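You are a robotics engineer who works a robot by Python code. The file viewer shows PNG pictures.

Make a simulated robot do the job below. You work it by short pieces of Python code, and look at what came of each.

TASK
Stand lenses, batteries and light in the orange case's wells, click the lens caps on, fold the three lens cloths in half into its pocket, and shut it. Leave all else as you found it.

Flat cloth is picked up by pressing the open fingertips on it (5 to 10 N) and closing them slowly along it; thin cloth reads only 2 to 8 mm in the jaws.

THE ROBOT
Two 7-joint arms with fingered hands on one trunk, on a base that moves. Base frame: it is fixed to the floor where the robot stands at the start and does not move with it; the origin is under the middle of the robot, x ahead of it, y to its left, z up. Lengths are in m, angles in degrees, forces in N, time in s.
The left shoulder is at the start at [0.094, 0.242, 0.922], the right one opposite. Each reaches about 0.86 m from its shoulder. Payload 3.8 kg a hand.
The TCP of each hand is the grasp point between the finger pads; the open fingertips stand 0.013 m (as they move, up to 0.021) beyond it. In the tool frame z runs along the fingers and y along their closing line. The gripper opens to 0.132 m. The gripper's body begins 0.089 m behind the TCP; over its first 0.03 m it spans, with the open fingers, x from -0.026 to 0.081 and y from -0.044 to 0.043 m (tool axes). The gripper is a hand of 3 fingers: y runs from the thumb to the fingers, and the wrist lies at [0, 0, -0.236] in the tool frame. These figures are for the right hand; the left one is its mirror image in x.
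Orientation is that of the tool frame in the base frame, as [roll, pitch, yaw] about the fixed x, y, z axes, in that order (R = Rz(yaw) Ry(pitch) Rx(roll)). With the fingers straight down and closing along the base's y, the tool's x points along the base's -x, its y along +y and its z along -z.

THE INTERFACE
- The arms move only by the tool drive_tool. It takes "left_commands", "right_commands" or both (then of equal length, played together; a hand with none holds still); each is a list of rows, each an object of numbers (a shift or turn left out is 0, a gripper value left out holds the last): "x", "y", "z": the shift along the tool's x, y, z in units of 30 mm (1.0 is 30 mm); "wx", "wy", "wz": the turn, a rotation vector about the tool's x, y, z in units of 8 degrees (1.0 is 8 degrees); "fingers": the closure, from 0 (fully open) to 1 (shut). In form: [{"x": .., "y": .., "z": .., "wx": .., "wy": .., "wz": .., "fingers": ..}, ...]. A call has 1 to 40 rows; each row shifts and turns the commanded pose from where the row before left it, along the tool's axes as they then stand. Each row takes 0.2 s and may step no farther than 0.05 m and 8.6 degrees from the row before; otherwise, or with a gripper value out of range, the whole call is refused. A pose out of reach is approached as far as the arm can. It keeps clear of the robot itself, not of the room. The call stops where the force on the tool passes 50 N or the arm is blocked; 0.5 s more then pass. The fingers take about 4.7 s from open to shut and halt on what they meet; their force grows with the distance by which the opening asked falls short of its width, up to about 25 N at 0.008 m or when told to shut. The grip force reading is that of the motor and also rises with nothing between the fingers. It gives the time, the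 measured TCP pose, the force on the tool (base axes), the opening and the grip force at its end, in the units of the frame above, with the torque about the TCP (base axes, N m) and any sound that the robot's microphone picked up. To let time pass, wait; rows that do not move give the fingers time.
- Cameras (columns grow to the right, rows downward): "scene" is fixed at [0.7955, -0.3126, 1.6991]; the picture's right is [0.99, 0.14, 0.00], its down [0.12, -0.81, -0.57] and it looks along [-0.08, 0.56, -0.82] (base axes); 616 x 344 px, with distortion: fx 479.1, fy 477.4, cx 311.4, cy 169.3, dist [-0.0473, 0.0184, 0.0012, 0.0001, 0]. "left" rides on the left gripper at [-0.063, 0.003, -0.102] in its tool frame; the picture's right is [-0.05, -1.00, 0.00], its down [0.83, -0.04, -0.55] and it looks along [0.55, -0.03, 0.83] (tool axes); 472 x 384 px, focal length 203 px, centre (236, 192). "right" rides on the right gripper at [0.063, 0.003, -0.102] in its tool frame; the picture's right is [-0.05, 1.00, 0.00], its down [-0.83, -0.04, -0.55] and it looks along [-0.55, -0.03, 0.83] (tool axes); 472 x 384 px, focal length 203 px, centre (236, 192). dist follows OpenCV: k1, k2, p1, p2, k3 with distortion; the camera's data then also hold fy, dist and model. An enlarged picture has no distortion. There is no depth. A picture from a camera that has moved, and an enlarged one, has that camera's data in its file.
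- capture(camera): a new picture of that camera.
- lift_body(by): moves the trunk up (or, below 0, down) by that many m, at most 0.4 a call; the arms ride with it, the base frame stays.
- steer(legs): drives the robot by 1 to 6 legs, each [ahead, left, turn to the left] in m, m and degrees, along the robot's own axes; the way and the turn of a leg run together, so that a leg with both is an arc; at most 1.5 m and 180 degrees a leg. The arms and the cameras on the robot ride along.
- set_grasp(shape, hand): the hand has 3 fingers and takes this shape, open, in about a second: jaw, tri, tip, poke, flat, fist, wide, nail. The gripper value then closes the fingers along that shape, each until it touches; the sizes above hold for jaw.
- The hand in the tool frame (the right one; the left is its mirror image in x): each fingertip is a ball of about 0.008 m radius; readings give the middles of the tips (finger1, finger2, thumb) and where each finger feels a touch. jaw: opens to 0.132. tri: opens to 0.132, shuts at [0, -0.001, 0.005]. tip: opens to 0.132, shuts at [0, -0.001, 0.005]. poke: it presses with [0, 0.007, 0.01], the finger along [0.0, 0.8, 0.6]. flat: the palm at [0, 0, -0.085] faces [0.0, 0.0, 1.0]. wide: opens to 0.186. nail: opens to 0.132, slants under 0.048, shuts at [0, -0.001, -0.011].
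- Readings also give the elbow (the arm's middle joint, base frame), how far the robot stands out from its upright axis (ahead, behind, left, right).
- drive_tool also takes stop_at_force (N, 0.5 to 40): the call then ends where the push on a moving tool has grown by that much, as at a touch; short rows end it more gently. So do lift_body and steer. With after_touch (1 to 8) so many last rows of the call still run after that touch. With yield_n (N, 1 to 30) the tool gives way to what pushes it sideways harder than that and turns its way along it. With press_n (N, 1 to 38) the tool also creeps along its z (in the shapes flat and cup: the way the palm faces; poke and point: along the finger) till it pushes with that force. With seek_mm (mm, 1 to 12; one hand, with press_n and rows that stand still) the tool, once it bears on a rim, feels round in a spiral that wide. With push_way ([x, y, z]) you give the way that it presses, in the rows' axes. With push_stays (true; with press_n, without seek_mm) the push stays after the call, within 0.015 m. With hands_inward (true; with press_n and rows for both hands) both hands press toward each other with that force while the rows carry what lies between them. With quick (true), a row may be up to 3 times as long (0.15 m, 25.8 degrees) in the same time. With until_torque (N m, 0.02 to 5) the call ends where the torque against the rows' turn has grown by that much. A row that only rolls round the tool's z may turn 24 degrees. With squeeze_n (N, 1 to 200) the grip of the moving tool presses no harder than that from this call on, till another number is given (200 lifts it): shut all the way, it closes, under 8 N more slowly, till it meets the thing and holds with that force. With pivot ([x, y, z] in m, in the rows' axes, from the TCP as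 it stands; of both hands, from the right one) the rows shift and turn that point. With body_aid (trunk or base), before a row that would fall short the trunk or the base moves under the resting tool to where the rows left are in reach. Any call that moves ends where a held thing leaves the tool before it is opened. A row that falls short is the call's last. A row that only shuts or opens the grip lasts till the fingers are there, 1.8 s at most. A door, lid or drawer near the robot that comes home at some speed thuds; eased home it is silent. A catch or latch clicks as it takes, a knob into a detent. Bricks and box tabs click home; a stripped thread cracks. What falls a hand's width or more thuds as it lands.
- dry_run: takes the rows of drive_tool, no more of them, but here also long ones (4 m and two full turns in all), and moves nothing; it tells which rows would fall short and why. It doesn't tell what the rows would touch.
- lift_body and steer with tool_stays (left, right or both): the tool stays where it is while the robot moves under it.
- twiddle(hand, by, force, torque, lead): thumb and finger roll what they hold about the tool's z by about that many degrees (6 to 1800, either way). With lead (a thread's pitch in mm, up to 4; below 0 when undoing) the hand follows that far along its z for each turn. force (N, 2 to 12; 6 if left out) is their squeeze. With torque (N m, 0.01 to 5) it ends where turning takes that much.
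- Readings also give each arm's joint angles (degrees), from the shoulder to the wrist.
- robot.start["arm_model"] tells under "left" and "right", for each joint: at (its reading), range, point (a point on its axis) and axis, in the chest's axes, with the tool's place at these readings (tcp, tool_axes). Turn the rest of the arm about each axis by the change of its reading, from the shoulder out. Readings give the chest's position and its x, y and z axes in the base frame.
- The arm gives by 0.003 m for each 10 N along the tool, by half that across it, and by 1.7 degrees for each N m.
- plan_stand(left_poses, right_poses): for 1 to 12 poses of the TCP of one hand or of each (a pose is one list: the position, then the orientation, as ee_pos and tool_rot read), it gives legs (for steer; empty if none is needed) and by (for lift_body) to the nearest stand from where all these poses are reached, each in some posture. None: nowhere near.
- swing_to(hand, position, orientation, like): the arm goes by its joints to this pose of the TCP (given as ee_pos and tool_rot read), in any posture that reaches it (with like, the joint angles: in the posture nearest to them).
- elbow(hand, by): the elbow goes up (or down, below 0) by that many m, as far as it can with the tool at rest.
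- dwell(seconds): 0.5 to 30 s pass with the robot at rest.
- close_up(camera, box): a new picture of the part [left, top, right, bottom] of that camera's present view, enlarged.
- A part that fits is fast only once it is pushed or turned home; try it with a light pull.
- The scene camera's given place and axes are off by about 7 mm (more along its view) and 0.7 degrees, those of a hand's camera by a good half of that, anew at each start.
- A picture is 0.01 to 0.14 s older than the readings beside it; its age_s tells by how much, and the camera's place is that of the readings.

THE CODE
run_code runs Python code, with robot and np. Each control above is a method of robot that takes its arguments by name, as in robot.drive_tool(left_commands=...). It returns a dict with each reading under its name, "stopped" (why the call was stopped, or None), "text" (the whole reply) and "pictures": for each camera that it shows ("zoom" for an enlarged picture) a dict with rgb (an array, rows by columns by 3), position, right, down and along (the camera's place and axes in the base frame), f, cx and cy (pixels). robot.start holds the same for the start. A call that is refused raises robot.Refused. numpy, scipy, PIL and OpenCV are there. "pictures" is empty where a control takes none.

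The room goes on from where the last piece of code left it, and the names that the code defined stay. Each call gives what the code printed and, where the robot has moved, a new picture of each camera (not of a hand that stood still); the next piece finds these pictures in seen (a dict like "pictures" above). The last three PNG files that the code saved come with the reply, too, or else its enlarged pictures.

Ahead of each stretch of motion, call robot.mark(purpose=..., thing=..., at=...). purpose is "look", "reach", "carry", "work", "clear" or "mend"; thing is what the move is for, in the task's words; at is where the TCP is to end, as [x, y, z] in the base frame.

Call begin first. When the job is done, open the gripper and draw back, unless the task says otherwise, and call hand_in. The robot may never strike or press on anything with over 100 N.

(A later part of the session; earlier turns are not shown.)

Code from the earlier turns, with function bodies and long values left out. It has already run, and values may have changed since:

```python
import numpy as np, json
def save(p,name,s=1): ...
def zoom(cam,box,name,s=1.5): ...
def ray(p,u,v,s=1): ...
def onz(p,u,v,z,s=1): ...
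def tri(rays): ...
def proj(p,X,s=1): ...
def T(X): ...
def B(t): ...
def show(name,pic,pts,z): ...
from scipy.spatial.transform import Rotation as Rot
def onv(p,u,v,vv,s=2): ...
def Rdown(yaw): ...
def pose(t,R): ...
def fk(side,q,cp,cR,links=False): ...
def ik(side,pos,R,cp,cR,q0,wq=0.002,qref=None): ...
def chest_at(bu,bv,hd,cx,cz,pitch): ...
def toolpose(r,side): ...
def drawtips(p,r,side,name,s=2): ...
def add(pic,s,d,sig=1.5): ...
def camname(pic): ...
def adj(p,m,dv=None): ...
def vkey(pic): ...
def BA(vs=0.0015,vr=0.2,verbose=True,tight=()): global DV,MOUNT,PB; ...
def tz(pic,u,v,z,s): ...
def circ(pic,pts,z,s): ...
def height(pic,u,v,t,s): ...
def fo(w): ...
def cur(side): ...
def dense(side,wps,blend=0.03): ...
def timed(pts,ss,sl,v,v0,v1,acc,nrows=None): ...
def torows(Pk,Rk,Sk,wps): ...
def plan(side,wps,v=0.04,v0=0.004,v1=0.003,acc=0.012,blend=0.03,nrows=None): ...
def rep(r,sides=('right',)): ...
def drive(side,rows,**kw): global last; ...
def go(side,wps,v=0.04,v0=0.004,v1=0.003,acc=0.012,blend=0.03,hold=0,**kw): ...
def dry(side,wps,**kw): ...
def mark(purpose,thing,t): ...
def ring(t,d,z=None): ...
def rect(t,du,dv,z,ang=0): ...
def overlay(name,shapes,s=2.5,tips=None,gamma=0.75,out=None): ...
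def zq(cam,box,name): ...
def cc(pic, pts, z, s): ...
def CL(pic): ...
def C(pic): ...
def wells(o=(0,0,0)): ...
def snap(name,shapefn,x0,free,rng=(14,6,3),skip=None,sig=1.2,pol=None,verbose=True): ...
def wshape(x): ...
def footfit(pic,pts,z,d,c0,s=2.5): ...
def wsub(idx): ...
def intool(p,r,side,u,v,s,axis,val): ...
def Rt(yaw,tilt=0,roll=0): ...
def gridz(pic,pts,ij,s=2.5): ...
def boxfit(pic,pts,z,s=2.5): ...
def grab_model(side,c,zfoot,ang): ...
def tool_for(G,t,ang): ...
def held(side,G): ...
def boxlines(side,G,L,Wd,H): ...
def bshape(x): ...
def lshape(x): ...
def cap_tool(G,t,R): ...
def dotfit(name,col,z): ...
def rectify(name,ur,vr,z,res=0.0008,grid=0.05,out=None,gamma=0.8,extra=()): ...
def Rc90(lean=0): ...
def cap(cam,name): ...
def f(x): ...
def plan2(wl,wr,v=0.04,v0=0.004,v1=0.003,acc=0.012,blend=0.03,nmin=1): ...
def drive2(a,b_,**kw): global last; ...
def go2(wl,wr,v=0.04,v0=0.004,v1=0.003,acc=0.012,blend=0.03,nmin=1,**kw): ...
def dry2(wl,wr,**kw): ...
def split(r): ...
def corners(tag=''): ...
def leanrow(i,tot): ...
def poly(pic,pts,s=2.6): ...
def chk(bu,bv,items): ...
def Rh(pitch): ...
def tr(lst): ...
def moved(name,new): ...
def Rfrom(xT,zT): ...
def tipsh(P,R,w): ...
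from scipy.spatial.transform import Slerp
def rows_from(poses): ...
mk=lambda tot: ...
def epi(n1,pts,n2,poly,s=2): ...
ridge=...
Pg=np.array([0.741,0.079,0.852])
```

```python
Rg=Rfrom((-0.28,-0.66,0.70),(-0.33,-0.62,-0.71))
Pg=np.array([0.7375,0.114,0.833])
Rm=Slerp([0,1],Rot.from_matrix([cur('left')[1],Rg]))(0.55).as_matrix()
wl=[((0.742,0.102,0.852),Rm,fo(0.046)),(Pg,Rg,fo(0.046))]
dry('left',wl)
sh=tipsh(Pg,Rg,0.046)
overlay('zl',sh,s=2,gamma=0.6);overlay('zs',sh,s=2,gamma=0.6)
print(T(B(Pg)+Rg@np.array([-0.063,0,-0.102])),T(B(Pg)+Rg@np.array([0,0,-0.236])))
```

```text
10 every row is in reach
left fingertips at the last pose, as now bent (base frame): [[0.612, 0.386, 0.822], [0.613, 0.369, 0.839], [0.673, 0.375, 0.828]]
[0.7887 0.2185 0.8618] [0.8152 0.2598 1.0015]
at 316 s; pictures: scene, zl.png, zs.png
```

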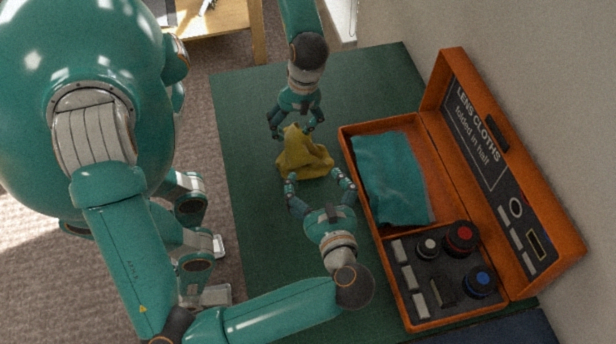

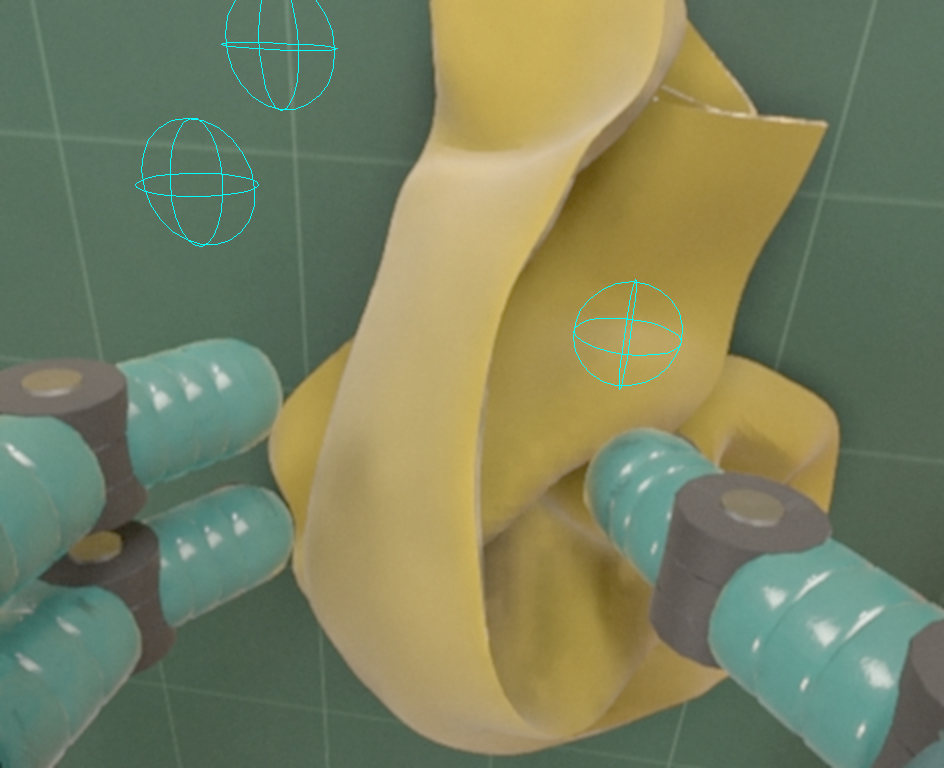

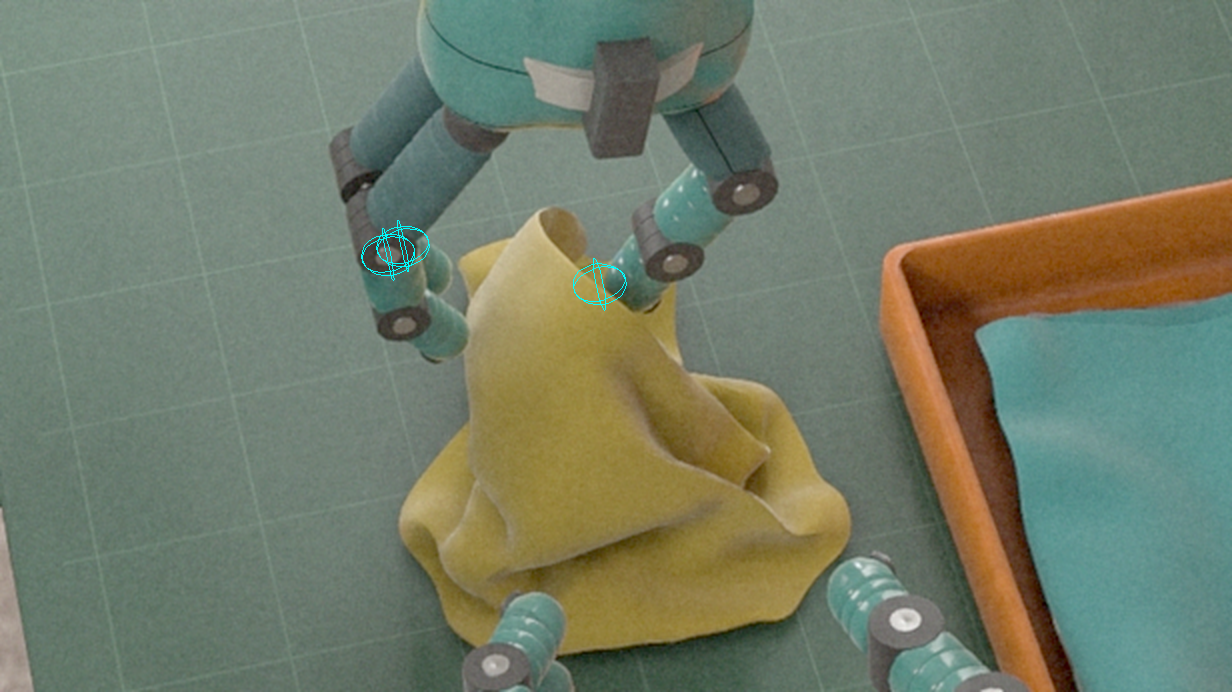

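```python
mark('mend','yellow lens cloth',Pg)
r=go('left',wl,v=0.012,acc=0.004)
zq('left',[150,80,330,260],'zl');overlay('zl',[],s=2,gamma=0.6,out='before')
rows=[{'fingers':float(f)} for f in np.linspace(fo(0.038),1.0,7)]+[{'fingers':1.0}]*2
r=drive('left',rows,squeeze_n=20);print(r['left_fingertips'])
zq('left',[150,80,330,260],'zl');zq('scene',[262,95,345,185],'zs')
overlay('zl',[],s=2,gamma=0.6);overlay('zs',[],s=2,gamma=0.6)
```

```text
left t 318.5 T [0.7377 0.114  0.8333] yaw 64.3 z [-0.332 -0.619 -0.712] F [ 0.3 -0.4  0.4] w 0.0461 g 0.0 q [84.0, 47.2, -76.4, 103.8, -67.8, 50.8, 33.9]
  stopped: None {"left joints allow a turn about the tool's z of": [210.0, -220.0], 'stops so far': 1}
left t 322.1 T [0.7375 0.1138 0.8333] yaw 64.4 z [-0.332 -0.619 -0.712] F [ 0.3 -0.4  0.5] w 0.0043 g 20.1 q [84.1, 47.2, -76.4, 103.8, -67.9, 50.8, 34.0]
  stopped: None {'left_mean force': [0.36, -0.32, 0.47], 'right_mean force': [-0.25, -0.07, -0.02], "left joints allow a turn about the tool's z of": [210.0, -220.0], 'stops so far': 1}
[[-0.0121, 0.0071, 0.0036], [0.0119, 0.0067, 0.0025], [0.0, -0.0045, 0.0008]]
at 322 s; pictures: scene, left, before.png, zl.png, zs.png
```

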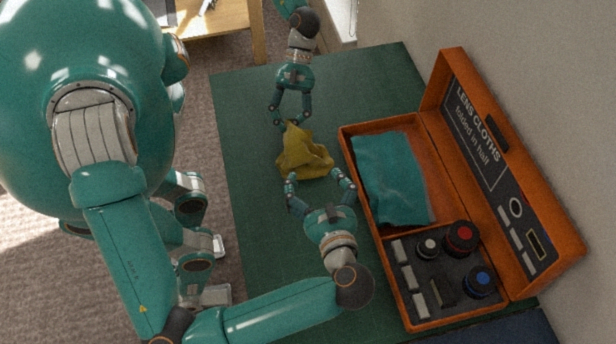

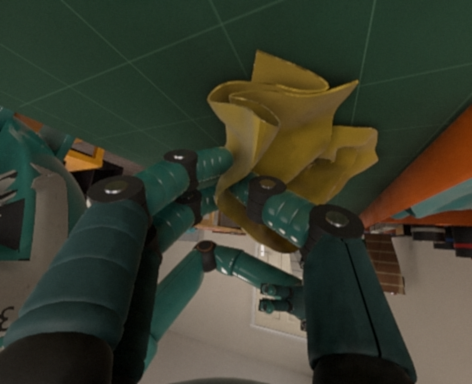

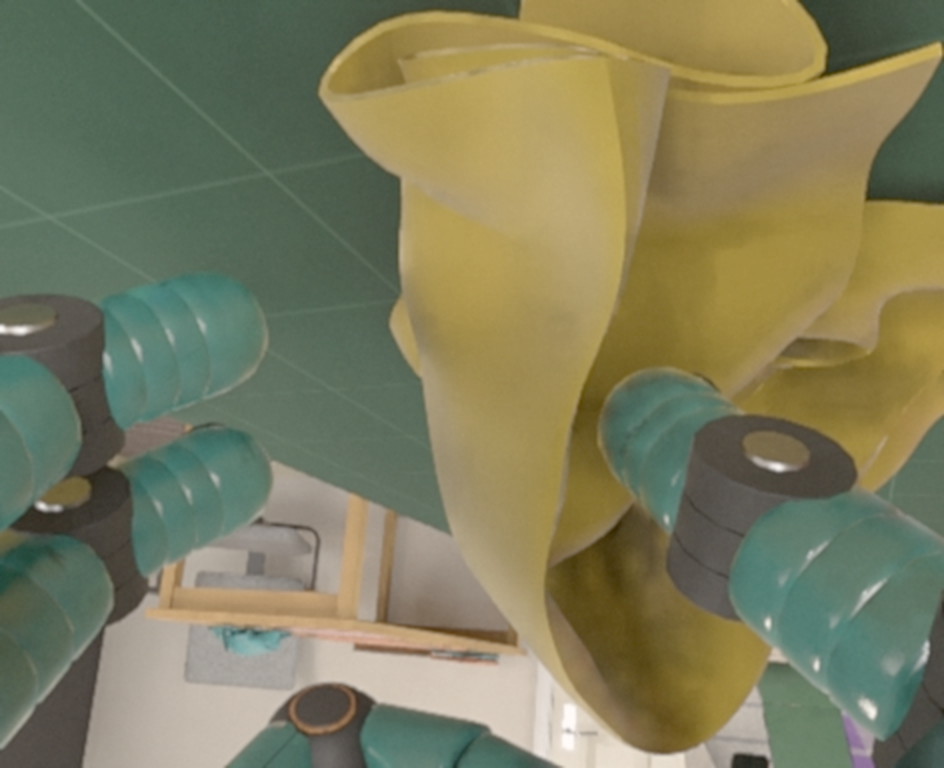

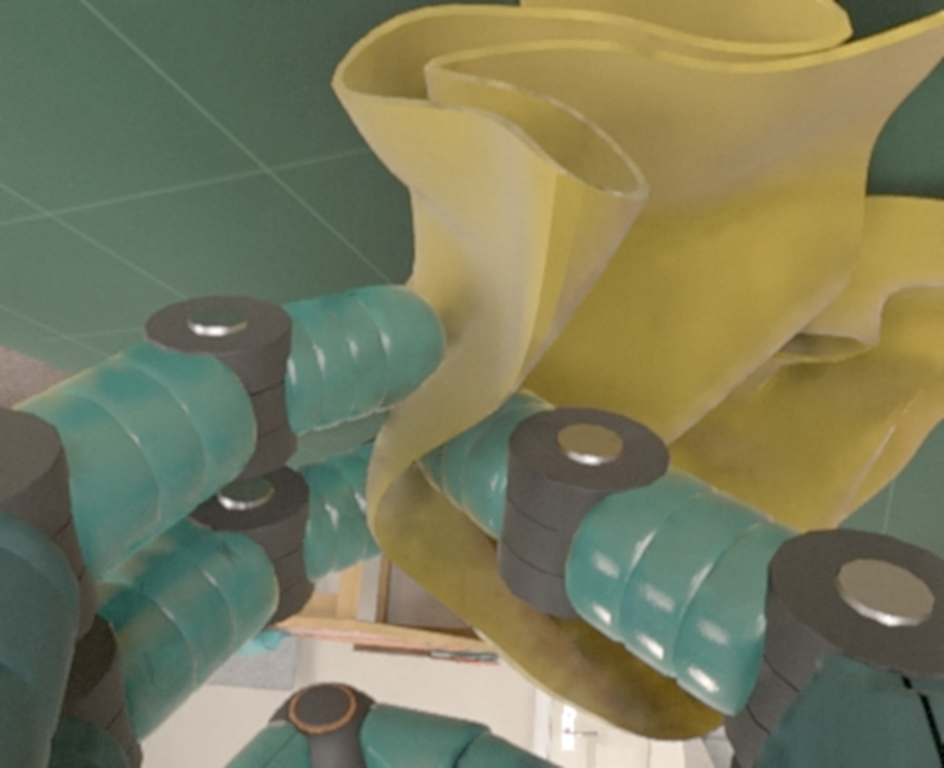

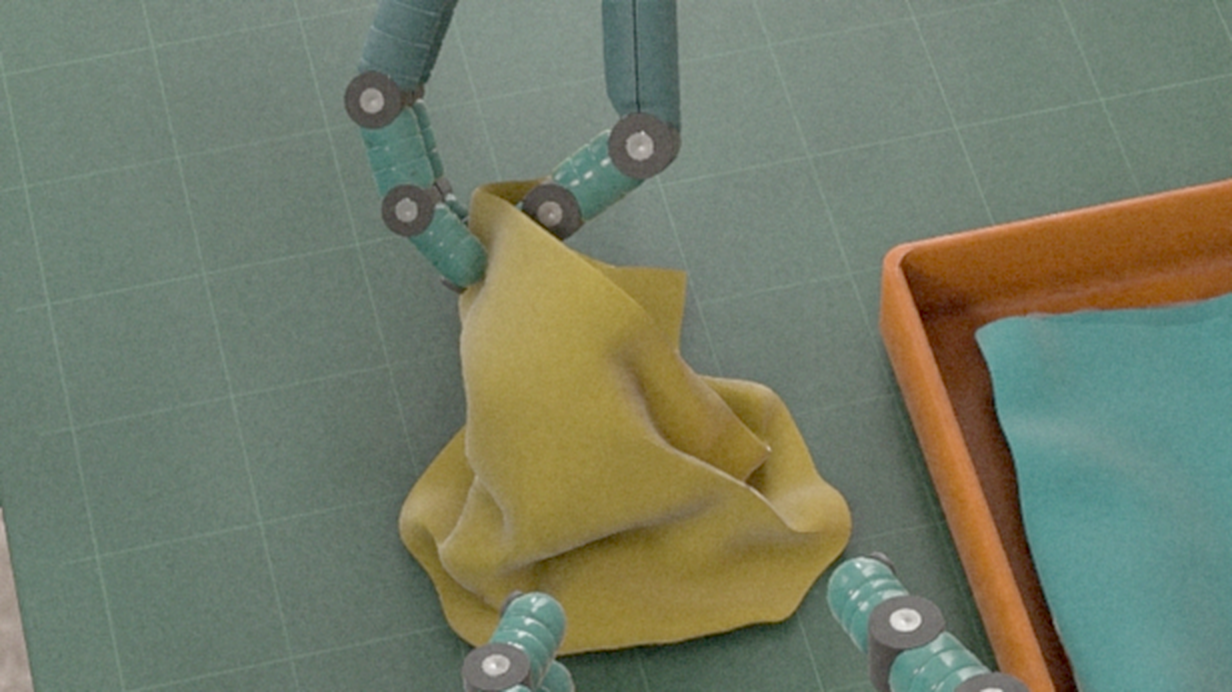

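```python
R1=Slerp([0,1],Rot.from_matrix([cur('left')[1],Rdown(0)]))
wl=[((0.742,0.10,0.90),R1(0.25).as_matrix()),((0.752,0.075,1.0),R1(0.65).as_matrix()),((0.76,0.061,1.095),Rdown(0))]
dry('left',wl)
mark('mend','yellow lens cloth',wl[-1][0])
r=go('left',wl,v=0.016,v0=0.002,v1=0.002,acc=0.002)
zq('scene',[250,45,350,160],'zs');zq('right',[160,55,300,250],'zr');zq('left',[160,55,310,215],'zl')
for n in('zs','zr','zl'):overlay(n,[],s=2,gamma=0.55)
```

```text
14 every row is in reach
left fingertips at the last pose, as now bent (base frame): [[0.692, 0.35, 1.091], [0.67, 0.34, 1.091], [0.685, 0.334, 1.093]]
left t 327.0 T [0.7601 0.0611 1.0944] yaw 0.3 z [-0.  0. -1.] F [-0.  -0.1 -0.6] w 0.0036 g 19.4 q [130.8, 26.8, -70.3, 84.8, -67.8, 97.6, -0.5]
  stopped: None {"left joints allow a turn about the tool's z of": [170.0, -200.0], 'stops so far': 1}
at 327 s; pictures: scene, left, zs.png, zr.png, zl.png
```

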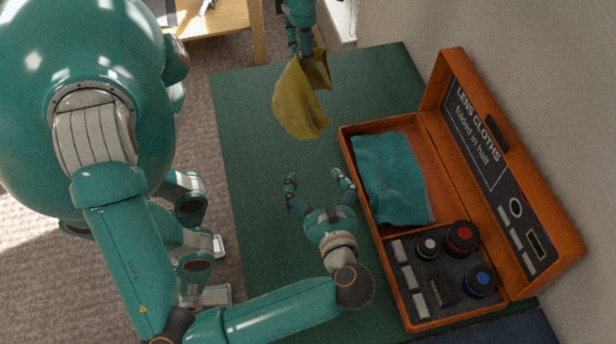

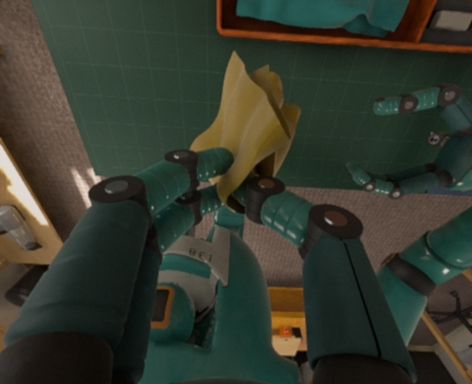

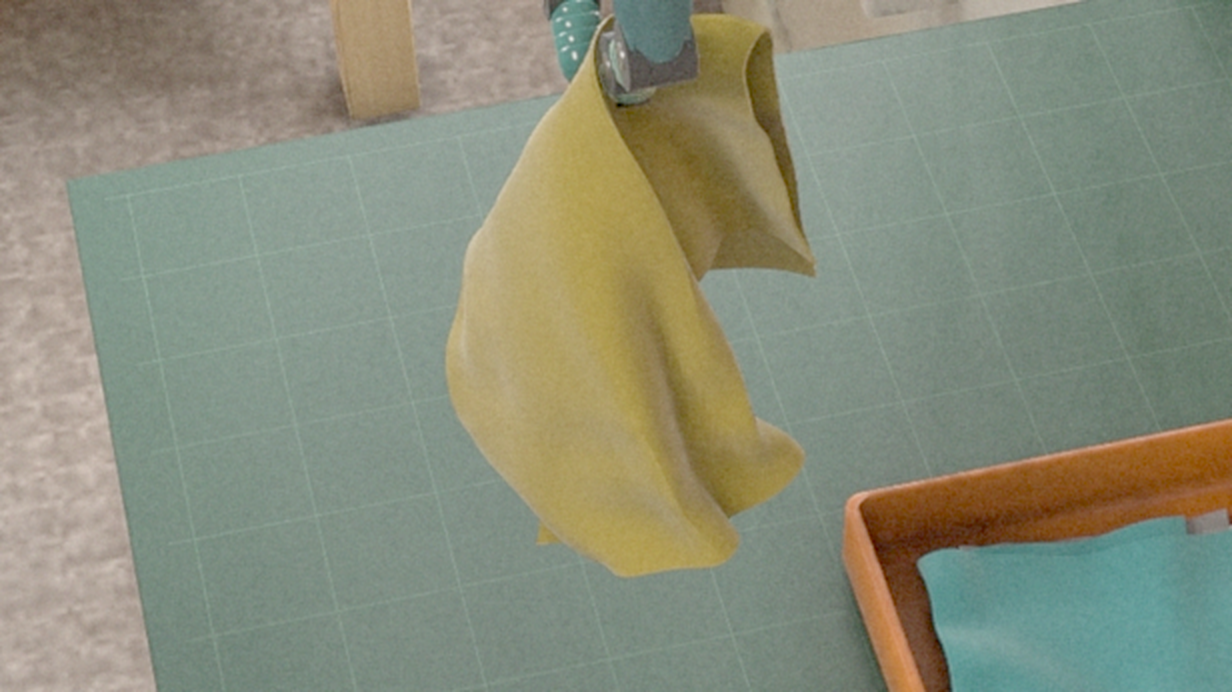

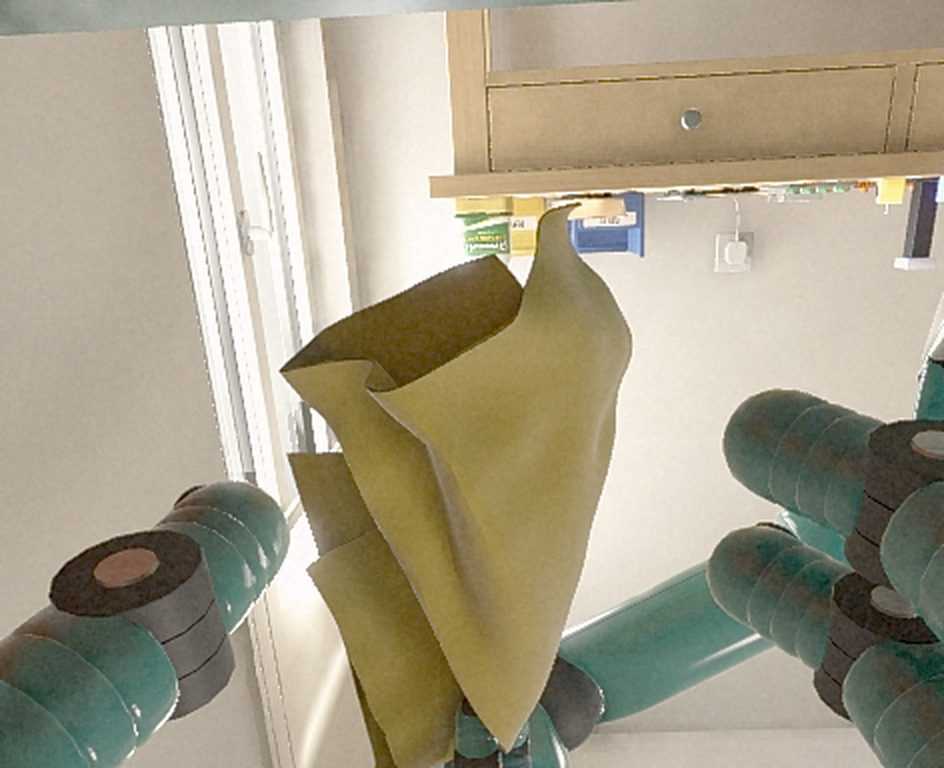

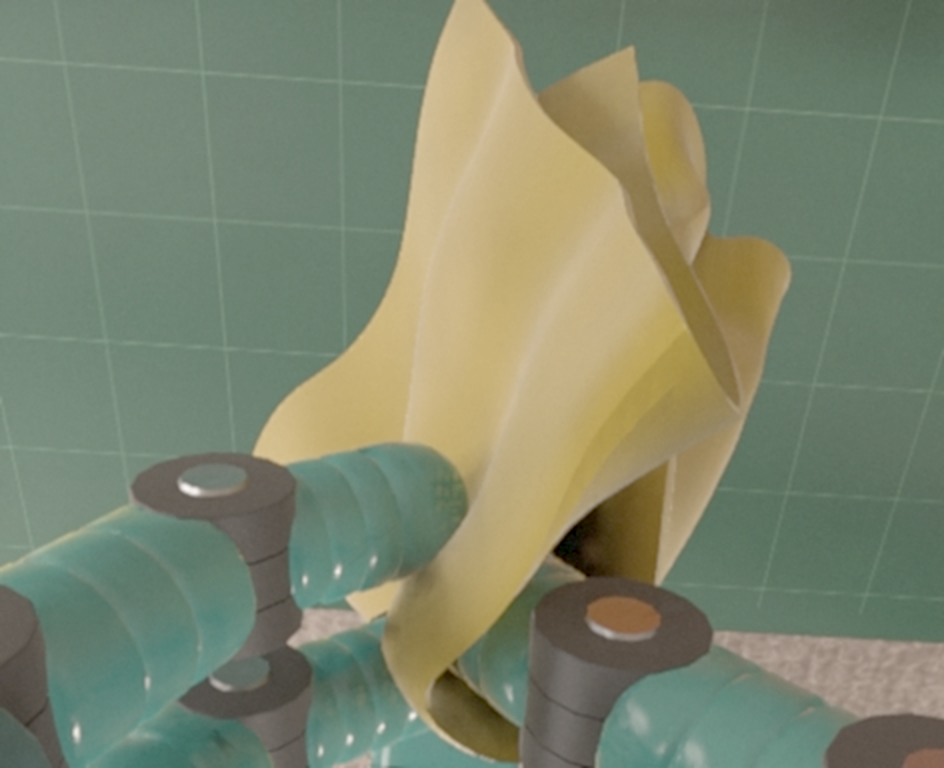

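```python
pts={}
for nm,l in dict(r1=[('zr',372,392,2),('zs',738,540,2),('zl',790,270,2)],r2=[('zr',282,371,2),('zs',803,457,2),('zl',660,82,2)],nc=[('zr',580,204,2),('zs',538,545,2)],bend=[('zr',520,315,2),('zs',620,576,2)],groove=[('zr',376,364,2),('zs',728,520,2),('zl',708,236,2)],lc1=[('zr',288,453,2),('zs',816,276,2)],lc2=[('zr',307,568,2),('zs',816,262,2),('zl',633,46,2)],ftop=[('zr',508,752,2),('zs',600,30,2)]).items():
    pts[nm]=tr(l);print(nm,pts[nm])
for v in (0.06,0.08,0.10,0.12):
    o,d=ray(C('zr'),495,255,2);t=(v-T(o)[1])/T(d)[1];print('far corner',T(o+t*d))
```

```text
r1 (array([ 0.7763, -0.0134,  0.9471]), array([0.0037, 0.0041, 0.006 ]))
r2 (array([0.8097, 0.0209, 0.9443]), array([0.0003, 0.0019, 0.0022]))
nc (array([0.7207, 0.0378, 0.9031]), array([0.0001, 0.0001]))
bend (array([ 0.7407, -0.002 ,  0.9283]), array([0.001, 0.001]))
groove (array([0.7786, 0.0037, 0.9404]), array([0.0007, 0.0021, 0.0027]))
lc1 (array([0.8262, 0.0654, 0.9831]), array([0.0012, 0.0012]))
lc2 (array([0.817 , 0.0391, 1.0179]), array([0.0005, 0.0017, 0.0016]))
ftop (array([0.7516, 0.0568, 1.1149]), array([0.0021, 0.0021]))
far corner [0.7462 0.06   0.9175]
far corner [0.7464 0.08   0.919 ]
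far corner [0.7466 0.1    0.9204]
far corner [0.7468 0.12   0.9218]
at 327 s; pictures: none, as the robot has not moved
```

```python
Rn=Rdown(-36)@Rot.from_euler('y',-14,degrees=True).as_matrix()
print(T(Rn[:,0]),T(Rn[:,2]))
wl=[((0.757,0.061,1.088),Rn)]
pl,Rl=cur('left');N=12;ss=np.linspace(0,1,N+1);ss=ss-np.sin(2*np.pi*ss)/(2*np.pi)*0.8
sl=Slerp([0,1],Rot.from_matrix([Rl,Rn]))
a=rows_from([(pl+(np.array(wl[0][0])-pl)*s,sl(min(s,1)).as_matrix()) for s in ss])
r=robot.dry_run(left_commands=a);print(r['text'][:40])
if 'every row' in r['text'] and T(Rn[:,0])[2]<0:
    mark('mend','yellow lens cloth',wl[0][0])
    r=drive('left',a)
    zq('scene',[250,45,350,160],'zs');zq('right',[160,55,300,250],'zr');zq('left',[150,45,310,215],'zl')
    for n in('zs','zr','zl'):overlay(n,[],s=2,gamma=0.55)
```

```text
[-0.785   0.5703 -0.2419] [ 0.1957 -0.1422 -0.9703]
every row is in reach
left fingertips at
left t 330.2 T [0.7577 0.0606 1.0877] yaw -36.5 z [ 0.195 -0.14  -0.971] F [-0.3  0.1 -0.1] w 0.0036 g 19.3 q [127.4, 32.1, -66.4, 101.1, -80.0, 90.5, -27.3]
  stopped: None {"left joints allow a turn about the tool's z of": [140.0, -220.0], 'stops so far': 1}
at 331 s; pictures: scene, left, zs.png, zr.png, zl.png
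```

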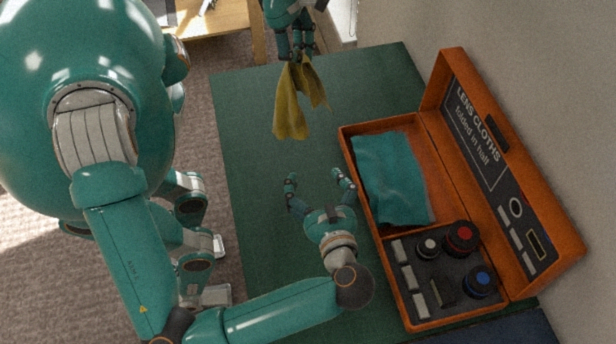

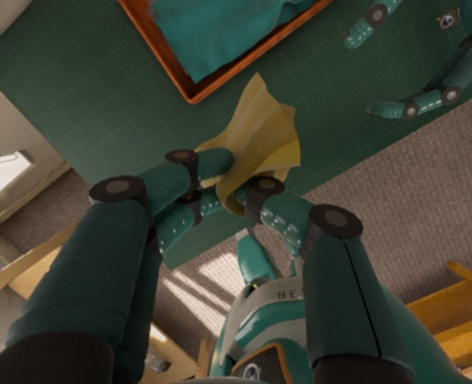

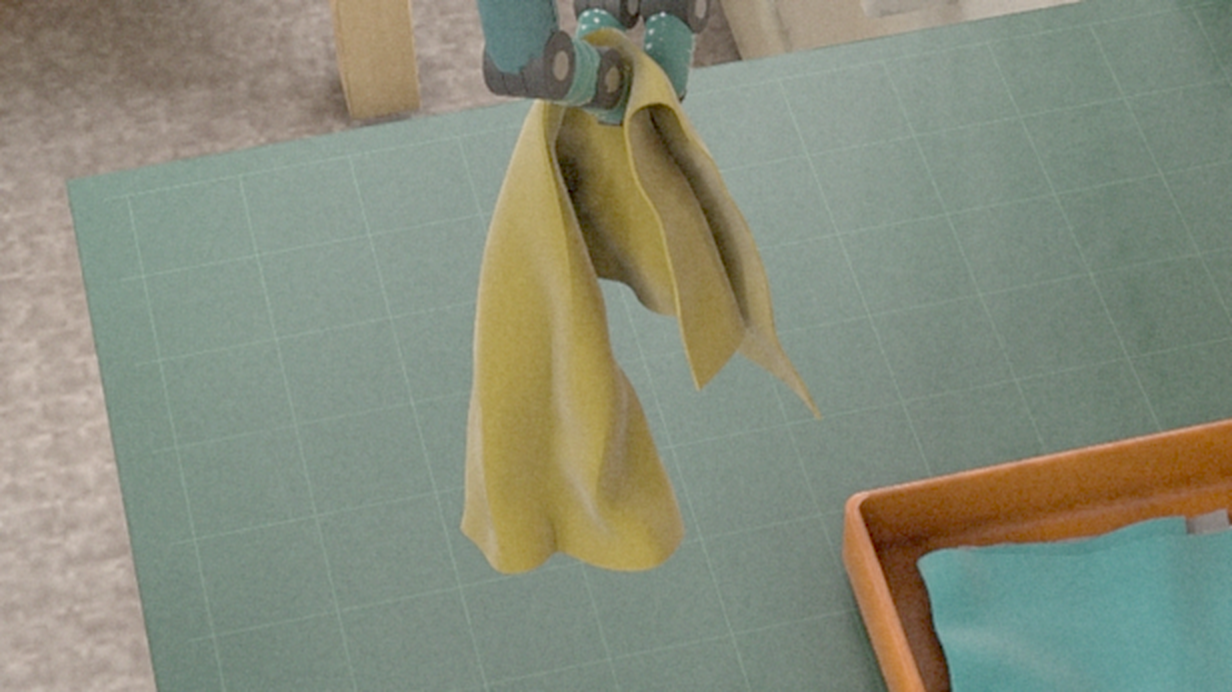

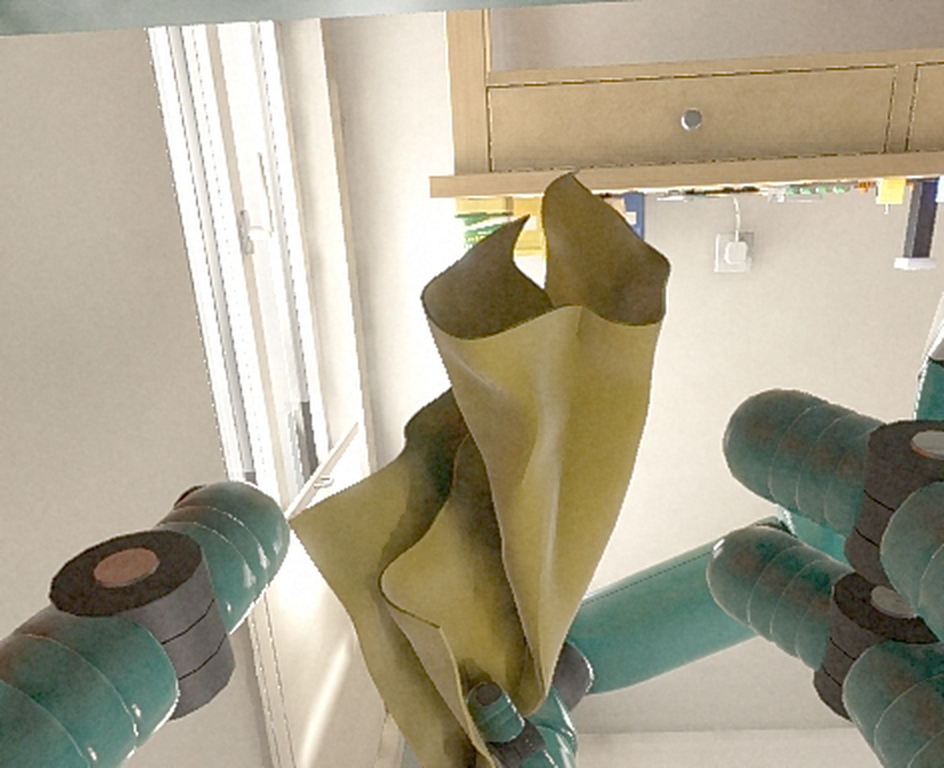

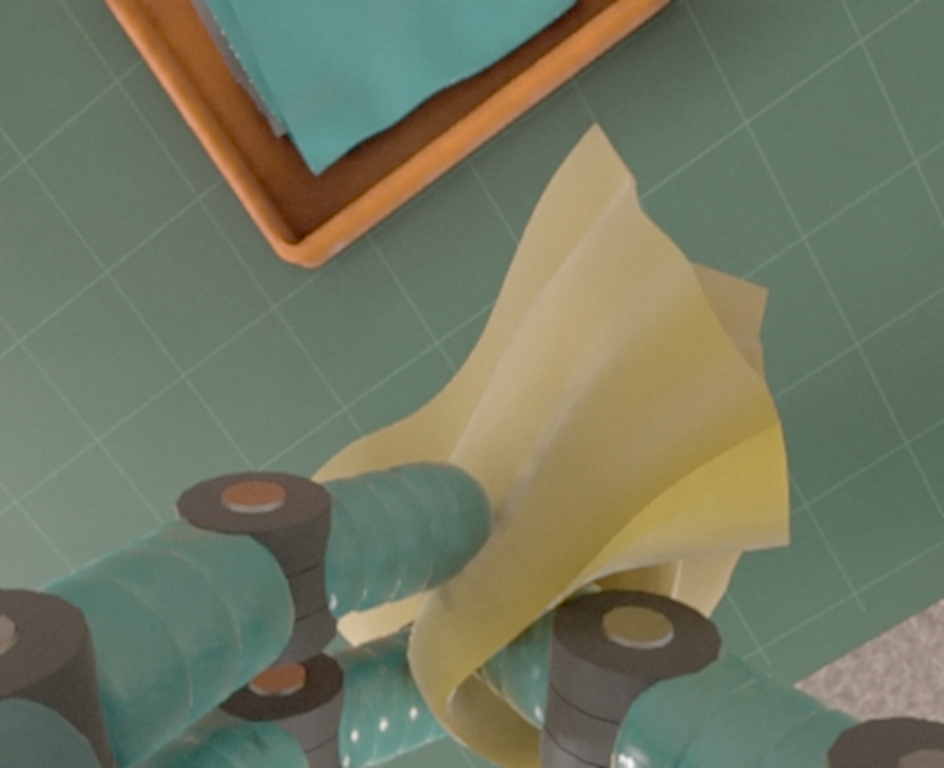

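```python
for nm,l in dict(n1=[('zr',668,268,2),('zs',461,525,2)],r1=[('zr',645,325,2),('zs',505,573,2)],groove=[('zr',572,306,2),('zs',557,552,2)],r2=[('zr',470,338,2),('zs',640,570,2)],f1=[('zr',422,297,2),('zs',685,535,2)],lc1=[('zr',290,518,2),('zs',820,417,2),('zl',596,124,2)],lc2=[('zr',440,627,2),('zs',700,388,2),('zl',767,290,2)],up1=[('zr',497,490,2),('zs',610,365,2)],up2=[('zr',540,700,2),('zs',545,105,2)]).items():
    pts[nm]=tr(l);print(nm,pts[nm])
for v in (0.05,0.07,0.09):
    for nm,px in(('near corner',(575,172)),('far corner',(528,215))):
        o,d=ray(C('zr'),*px,2);t=(v-T(o)[1])/T(d)[1];print(nm,T(o+t*d))
```

```text
n1 (array([0.6944, 0.0381, 0.922 ]), array([0.0001, 0.0001]))
r1 (array([0.7049, 0.0057, 0.933 ]), array([0.0013, 0.0013]))
groove (array([0.7242, 0.0136, 0.9283]), array([0.0009, 0.0009]))
r2 (array([ 0.7505, -0.0043,  0.9327]), array([0.0025, 0.0025]))
f1 (array([0.7672, 0.0129, 0.9243]), array([0.0009, 0.0009]))
lc1 (array([0.8087, 0.0023, 0.9843]), array([0.0008, 0.0024, 0.0027]))
lc2 (array([ 0.7661, -0.0038,  1.0189]), array([0.0009, 0.0027, 0.0036]))
up1 (array([0.7488, 0.0371, 0.9902]), array([0.0001, 0.0001]))
up2 (array([0.7358, 0.0571, 1.0891]), array([0.0002, 0.0002]))
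near corner [0.721  0.05   0.8943]
far corner [0.7355 0.05   0.9057]
near corner [0.7194 0.07   0.894 ]
far corner [0.7349 0.07   0.9062]
near corner [0.7177 0.09   0.8937]
far corner [0.7343 0.09   0.9068]
at 331 s; pictures: none, as the robot has not moved
```

```python
Rg=Rfrom((-0.03,-0.22,-0.975),(0,0.975,-0.22))
Pg=np.array([0.730,0.028,0.958])
wr=[(Pg-0.06*T(Rg[:,2])-np.array([0,0,0.008]),Rg,fo(0.076)),(Pg,Rg,fo(0.076))]
dry('right',wr)
mark('mend','yellow lens cloth',Pg)
r=go('right',wr,v=0.018,acc=0.005)
zq('right',[130,80,340,280],'zr');zq('scene',[250,55,350,170],'zs')
overlay('zr',[],s=2,gamma=0.6,tips='right');overlay('zs',[],s=2,gamma=0.6,tips='right')
```

```text
7 every row is in reach
right fingertips at the last pose, as now bent (base frame): [[0.629, 0.284, 0.947], [0.628, 0.289, 0.97], [0.704, 0.315, 0.956]]
right t 337.1 T [0.7289 0.0278 0.9592] yaw 89.9 z [-0.005  0.976 -0.216] F [-0.4  0.3 -0.2] w 0.0746 g 0.0 q [20.4, 44.1, 5.5, 121.3, 116.2, -74.1, -145.7]
  stopped: None {"right joints allow a turn about the tool's z of": [360.0, -30.0], 'stops so far': 1}
at 337 s; pictures: scene, right, zr.png, zs.png
```

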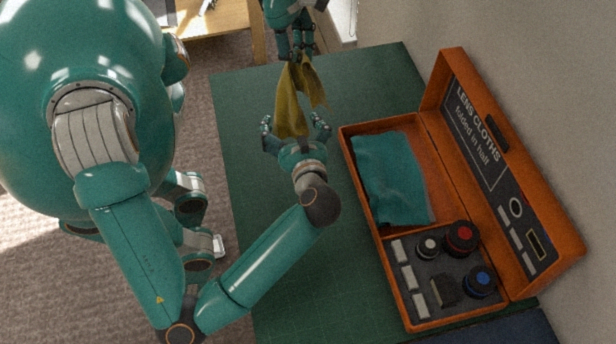

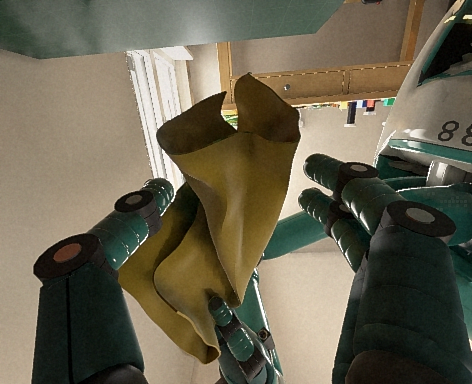

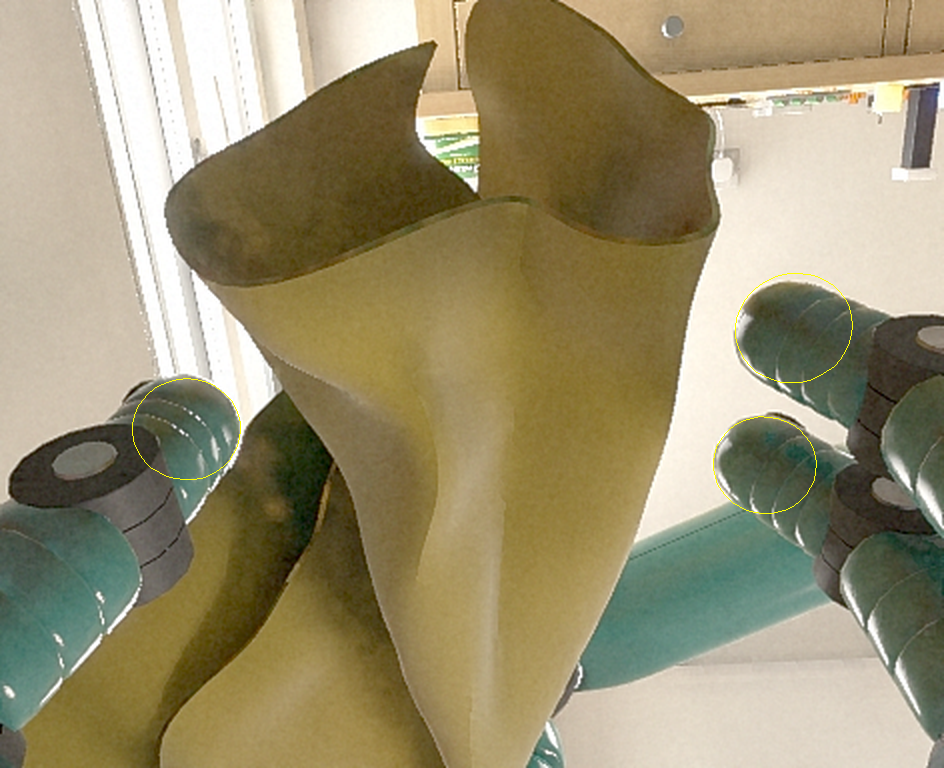

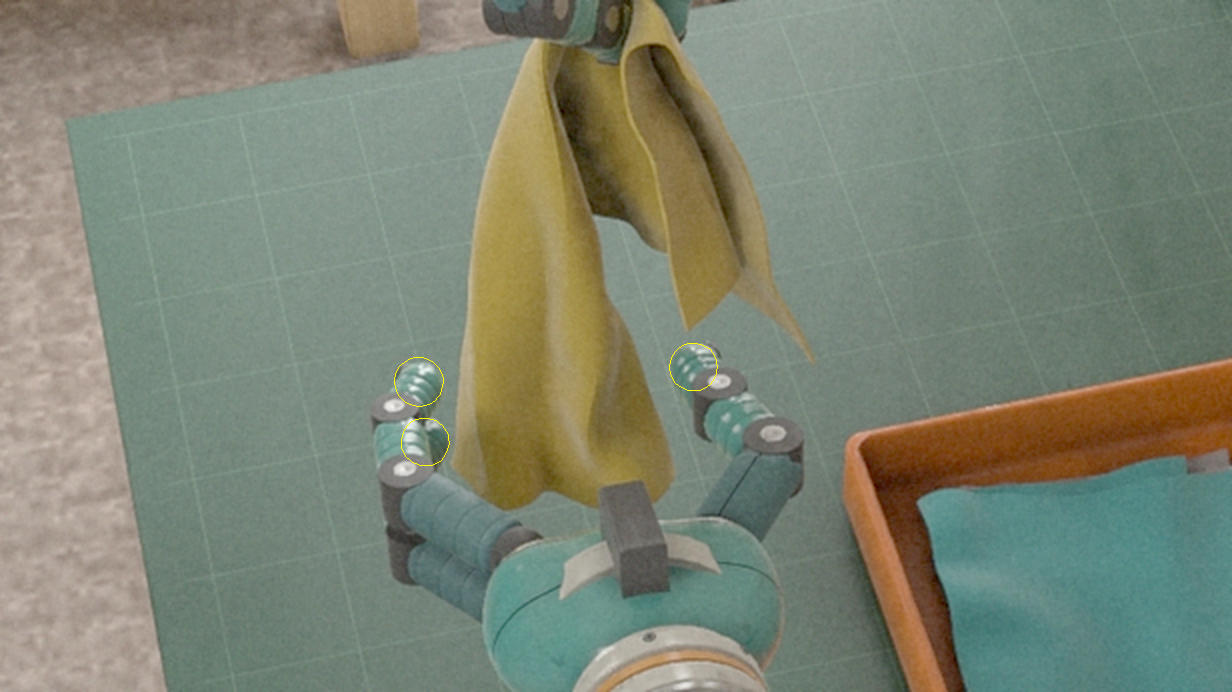

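```python
rows=[{'fingers':float(f),'z':0.035 if i<4 else 0.0} for i,f in enumerate(np.linspace(fo(0.066),1.0,10))]+[{'fingers':1.0}]*2
r=drive('right',rows,squeeze_n=20)
print(r['right_fingertips'],r['left_gripper_width'])
zq('right',[130,50,340,280],'zr');zq('scene',[250,55,350,170],'zs')
overlay('zr',[],s=2,gamma=0.55);overlay('zs',[],s=2,gamma=0.6)
```

```text
right t 343.5 T [0.7298 0.032  0.9581] yaw 89.9 z [-0.005  0.976 -0.218] F [-0.3 -0.2  0.3] w 0.0082 g 19.8 q [20.7, 43.8, 4.8, 121.4, 115.6, -73.7, -145.4]
  stopped: None {'left_mean force': [0.03, -0.06, -0.14], 'right_mean force': [-0.3, -0.25, -0.04], "right joints allow a turn about the tool's z of": [360.0, -30.0], 'stops so far': 1}
[[0.0115, 0.0073, 0.0028], [-0.0122, 0.0065, 0.0031], [-0.0001, -0.0052, -0.0003]] 0.0036
at 344 s; pictures: scene, right, zr.png, zs.png
```

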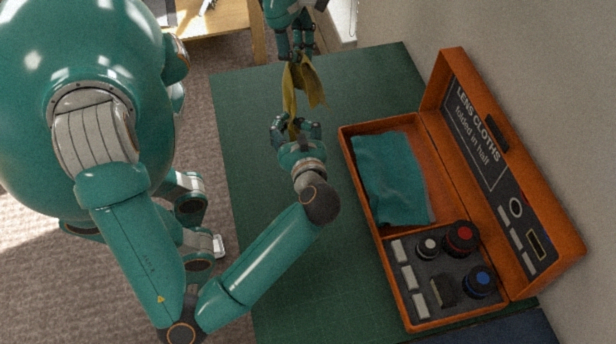

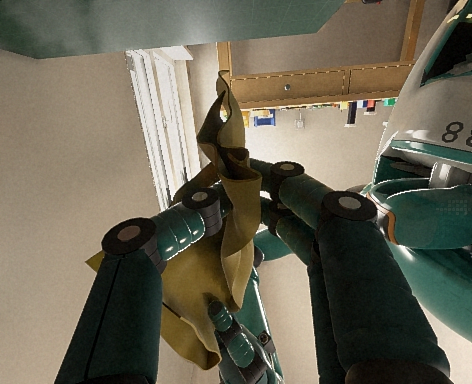

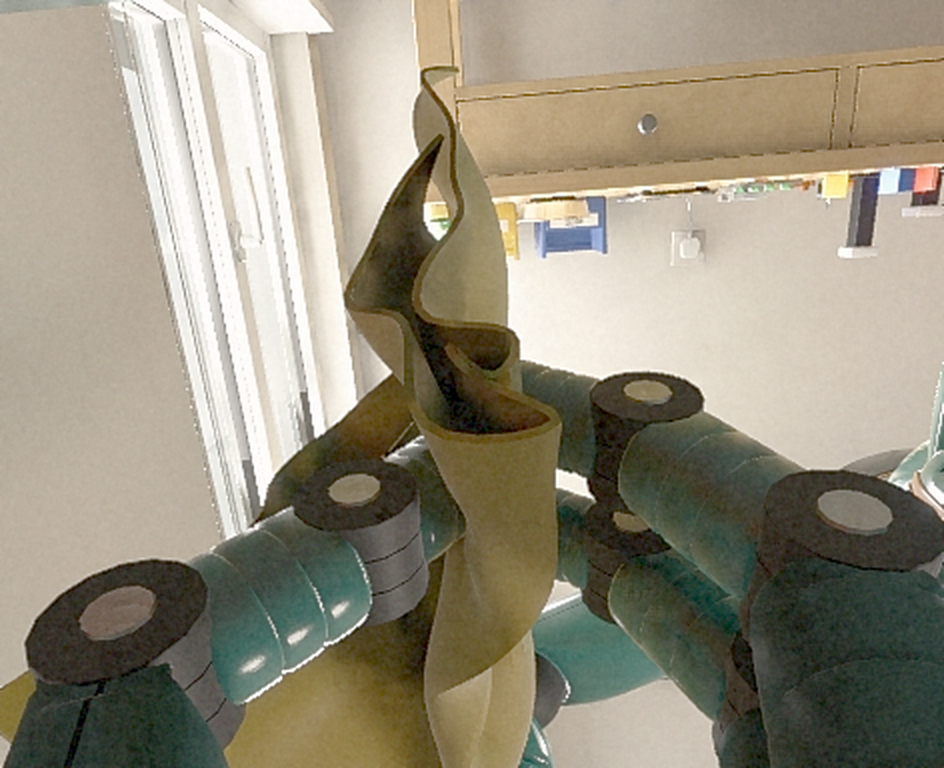

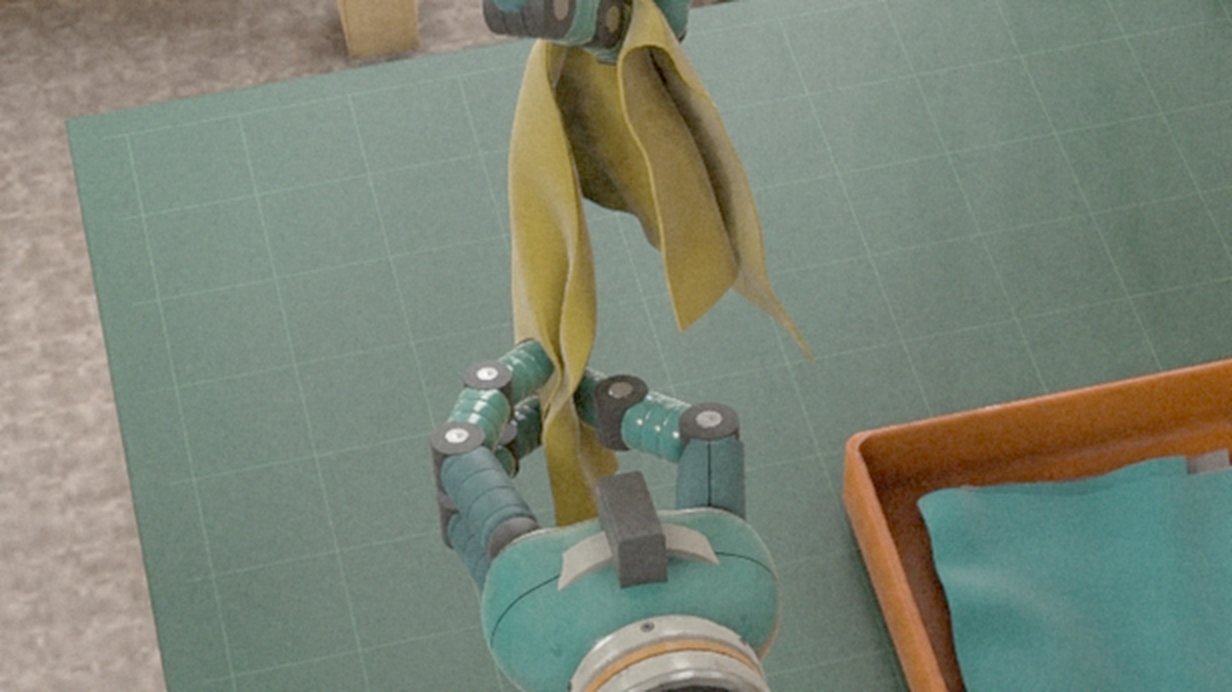

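```python
pl,Rl=cur('left');pr,Rr=cur('right')
pl1=np.array([0.80,0.016,0.985]);d0=pr-pl;L0=np.linalg.norm(d0);d0/=L0;d1=np.array([0,-1.,0])
N=28;ss=np.linspace(0,1,N+1);ss=np.clip(ss-np.sin(2*np.pi*ss)/(2*np.pi)*0.75,0,1)
sl=Slerp([0,1],Rot.from_matrix([Rl,Rc90(0)]));sr=Slerp([0,1],Rot.from_matrix([Rr,Rc90(0)]))
ax=np.cross(d0,d1);ang=np.arcsin(np.linalg.norm(ax));ax/=np.linalg.norm(ax)
PL=[];PR=[]
for s in ss:
    p=pl+(pl1-pl)*np.array([s*s,s,s**1.3]);L=L0+(0.150-L0)*s*s
    PL.append((p,sl(s).as_matrix()));PR.append((p+L*Rot.from_rotvec(ax*ang*s).apply(d0),sr(s).as_matrix()))
a=rows_from(PL);b_=rows_from(PR)
print(L0,max(np.linalg.norm([x['wx'],x['wy'],x['wz']]) for x in a), min(p[0][2] for p in PR),PR[-1][0])
r=robot.dry_run(left_commands=a,right_commands=b_);print(r['text'][:60])
if 'every row' in r['text']:
    mark('mend','yellow lens cloth',PR[-1][0])
    r=drive2(a,b_)
    cap('left','l1');cap('right','r1');zq('scene',[320,140,395,225],'zs')
    overlay('zs',[],s=2,gamma=0.6);overlay('l1',[],s=2);overlay('r1',[],s=2)
```

```text
0.13561659190526795 0.9878488728299383 0.9571431925184479 [ 0.8   -0.134  0.985]
every row is in reach
left fingertips at the last pose, as n
left t 354.0 T [0.7999 0.0159 0.9853] yaw 90.2 z [-0.002 -0.003 -1.   ] F [-0.1 -2.   0.2] w 0.0036 g 19.9 q [126.4, 17.1, -83.0, 74.4, -71.7, 84.9, 82.9]
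right t 354.0 T [ 0.7994 -0.1332  0.984 ] yaw 90.2 z [-0.002 -0.    -1.   ] F [-0.1  1.7 -0.4] w 0.006 g 19.7 q [75.2, 80.2, -36.9, 115.6, 97.1, -103.9, -125.9]
  stopped: None {"left joints allow a turn about the tool's z of": [250.0, -130.0], "right joints allow a turn about the tool's z of": [300.0, -40.0], 'stops so far': 1}
at 354 s; pictures: scene, right, left, zs.png, l1.png, r1.png
```

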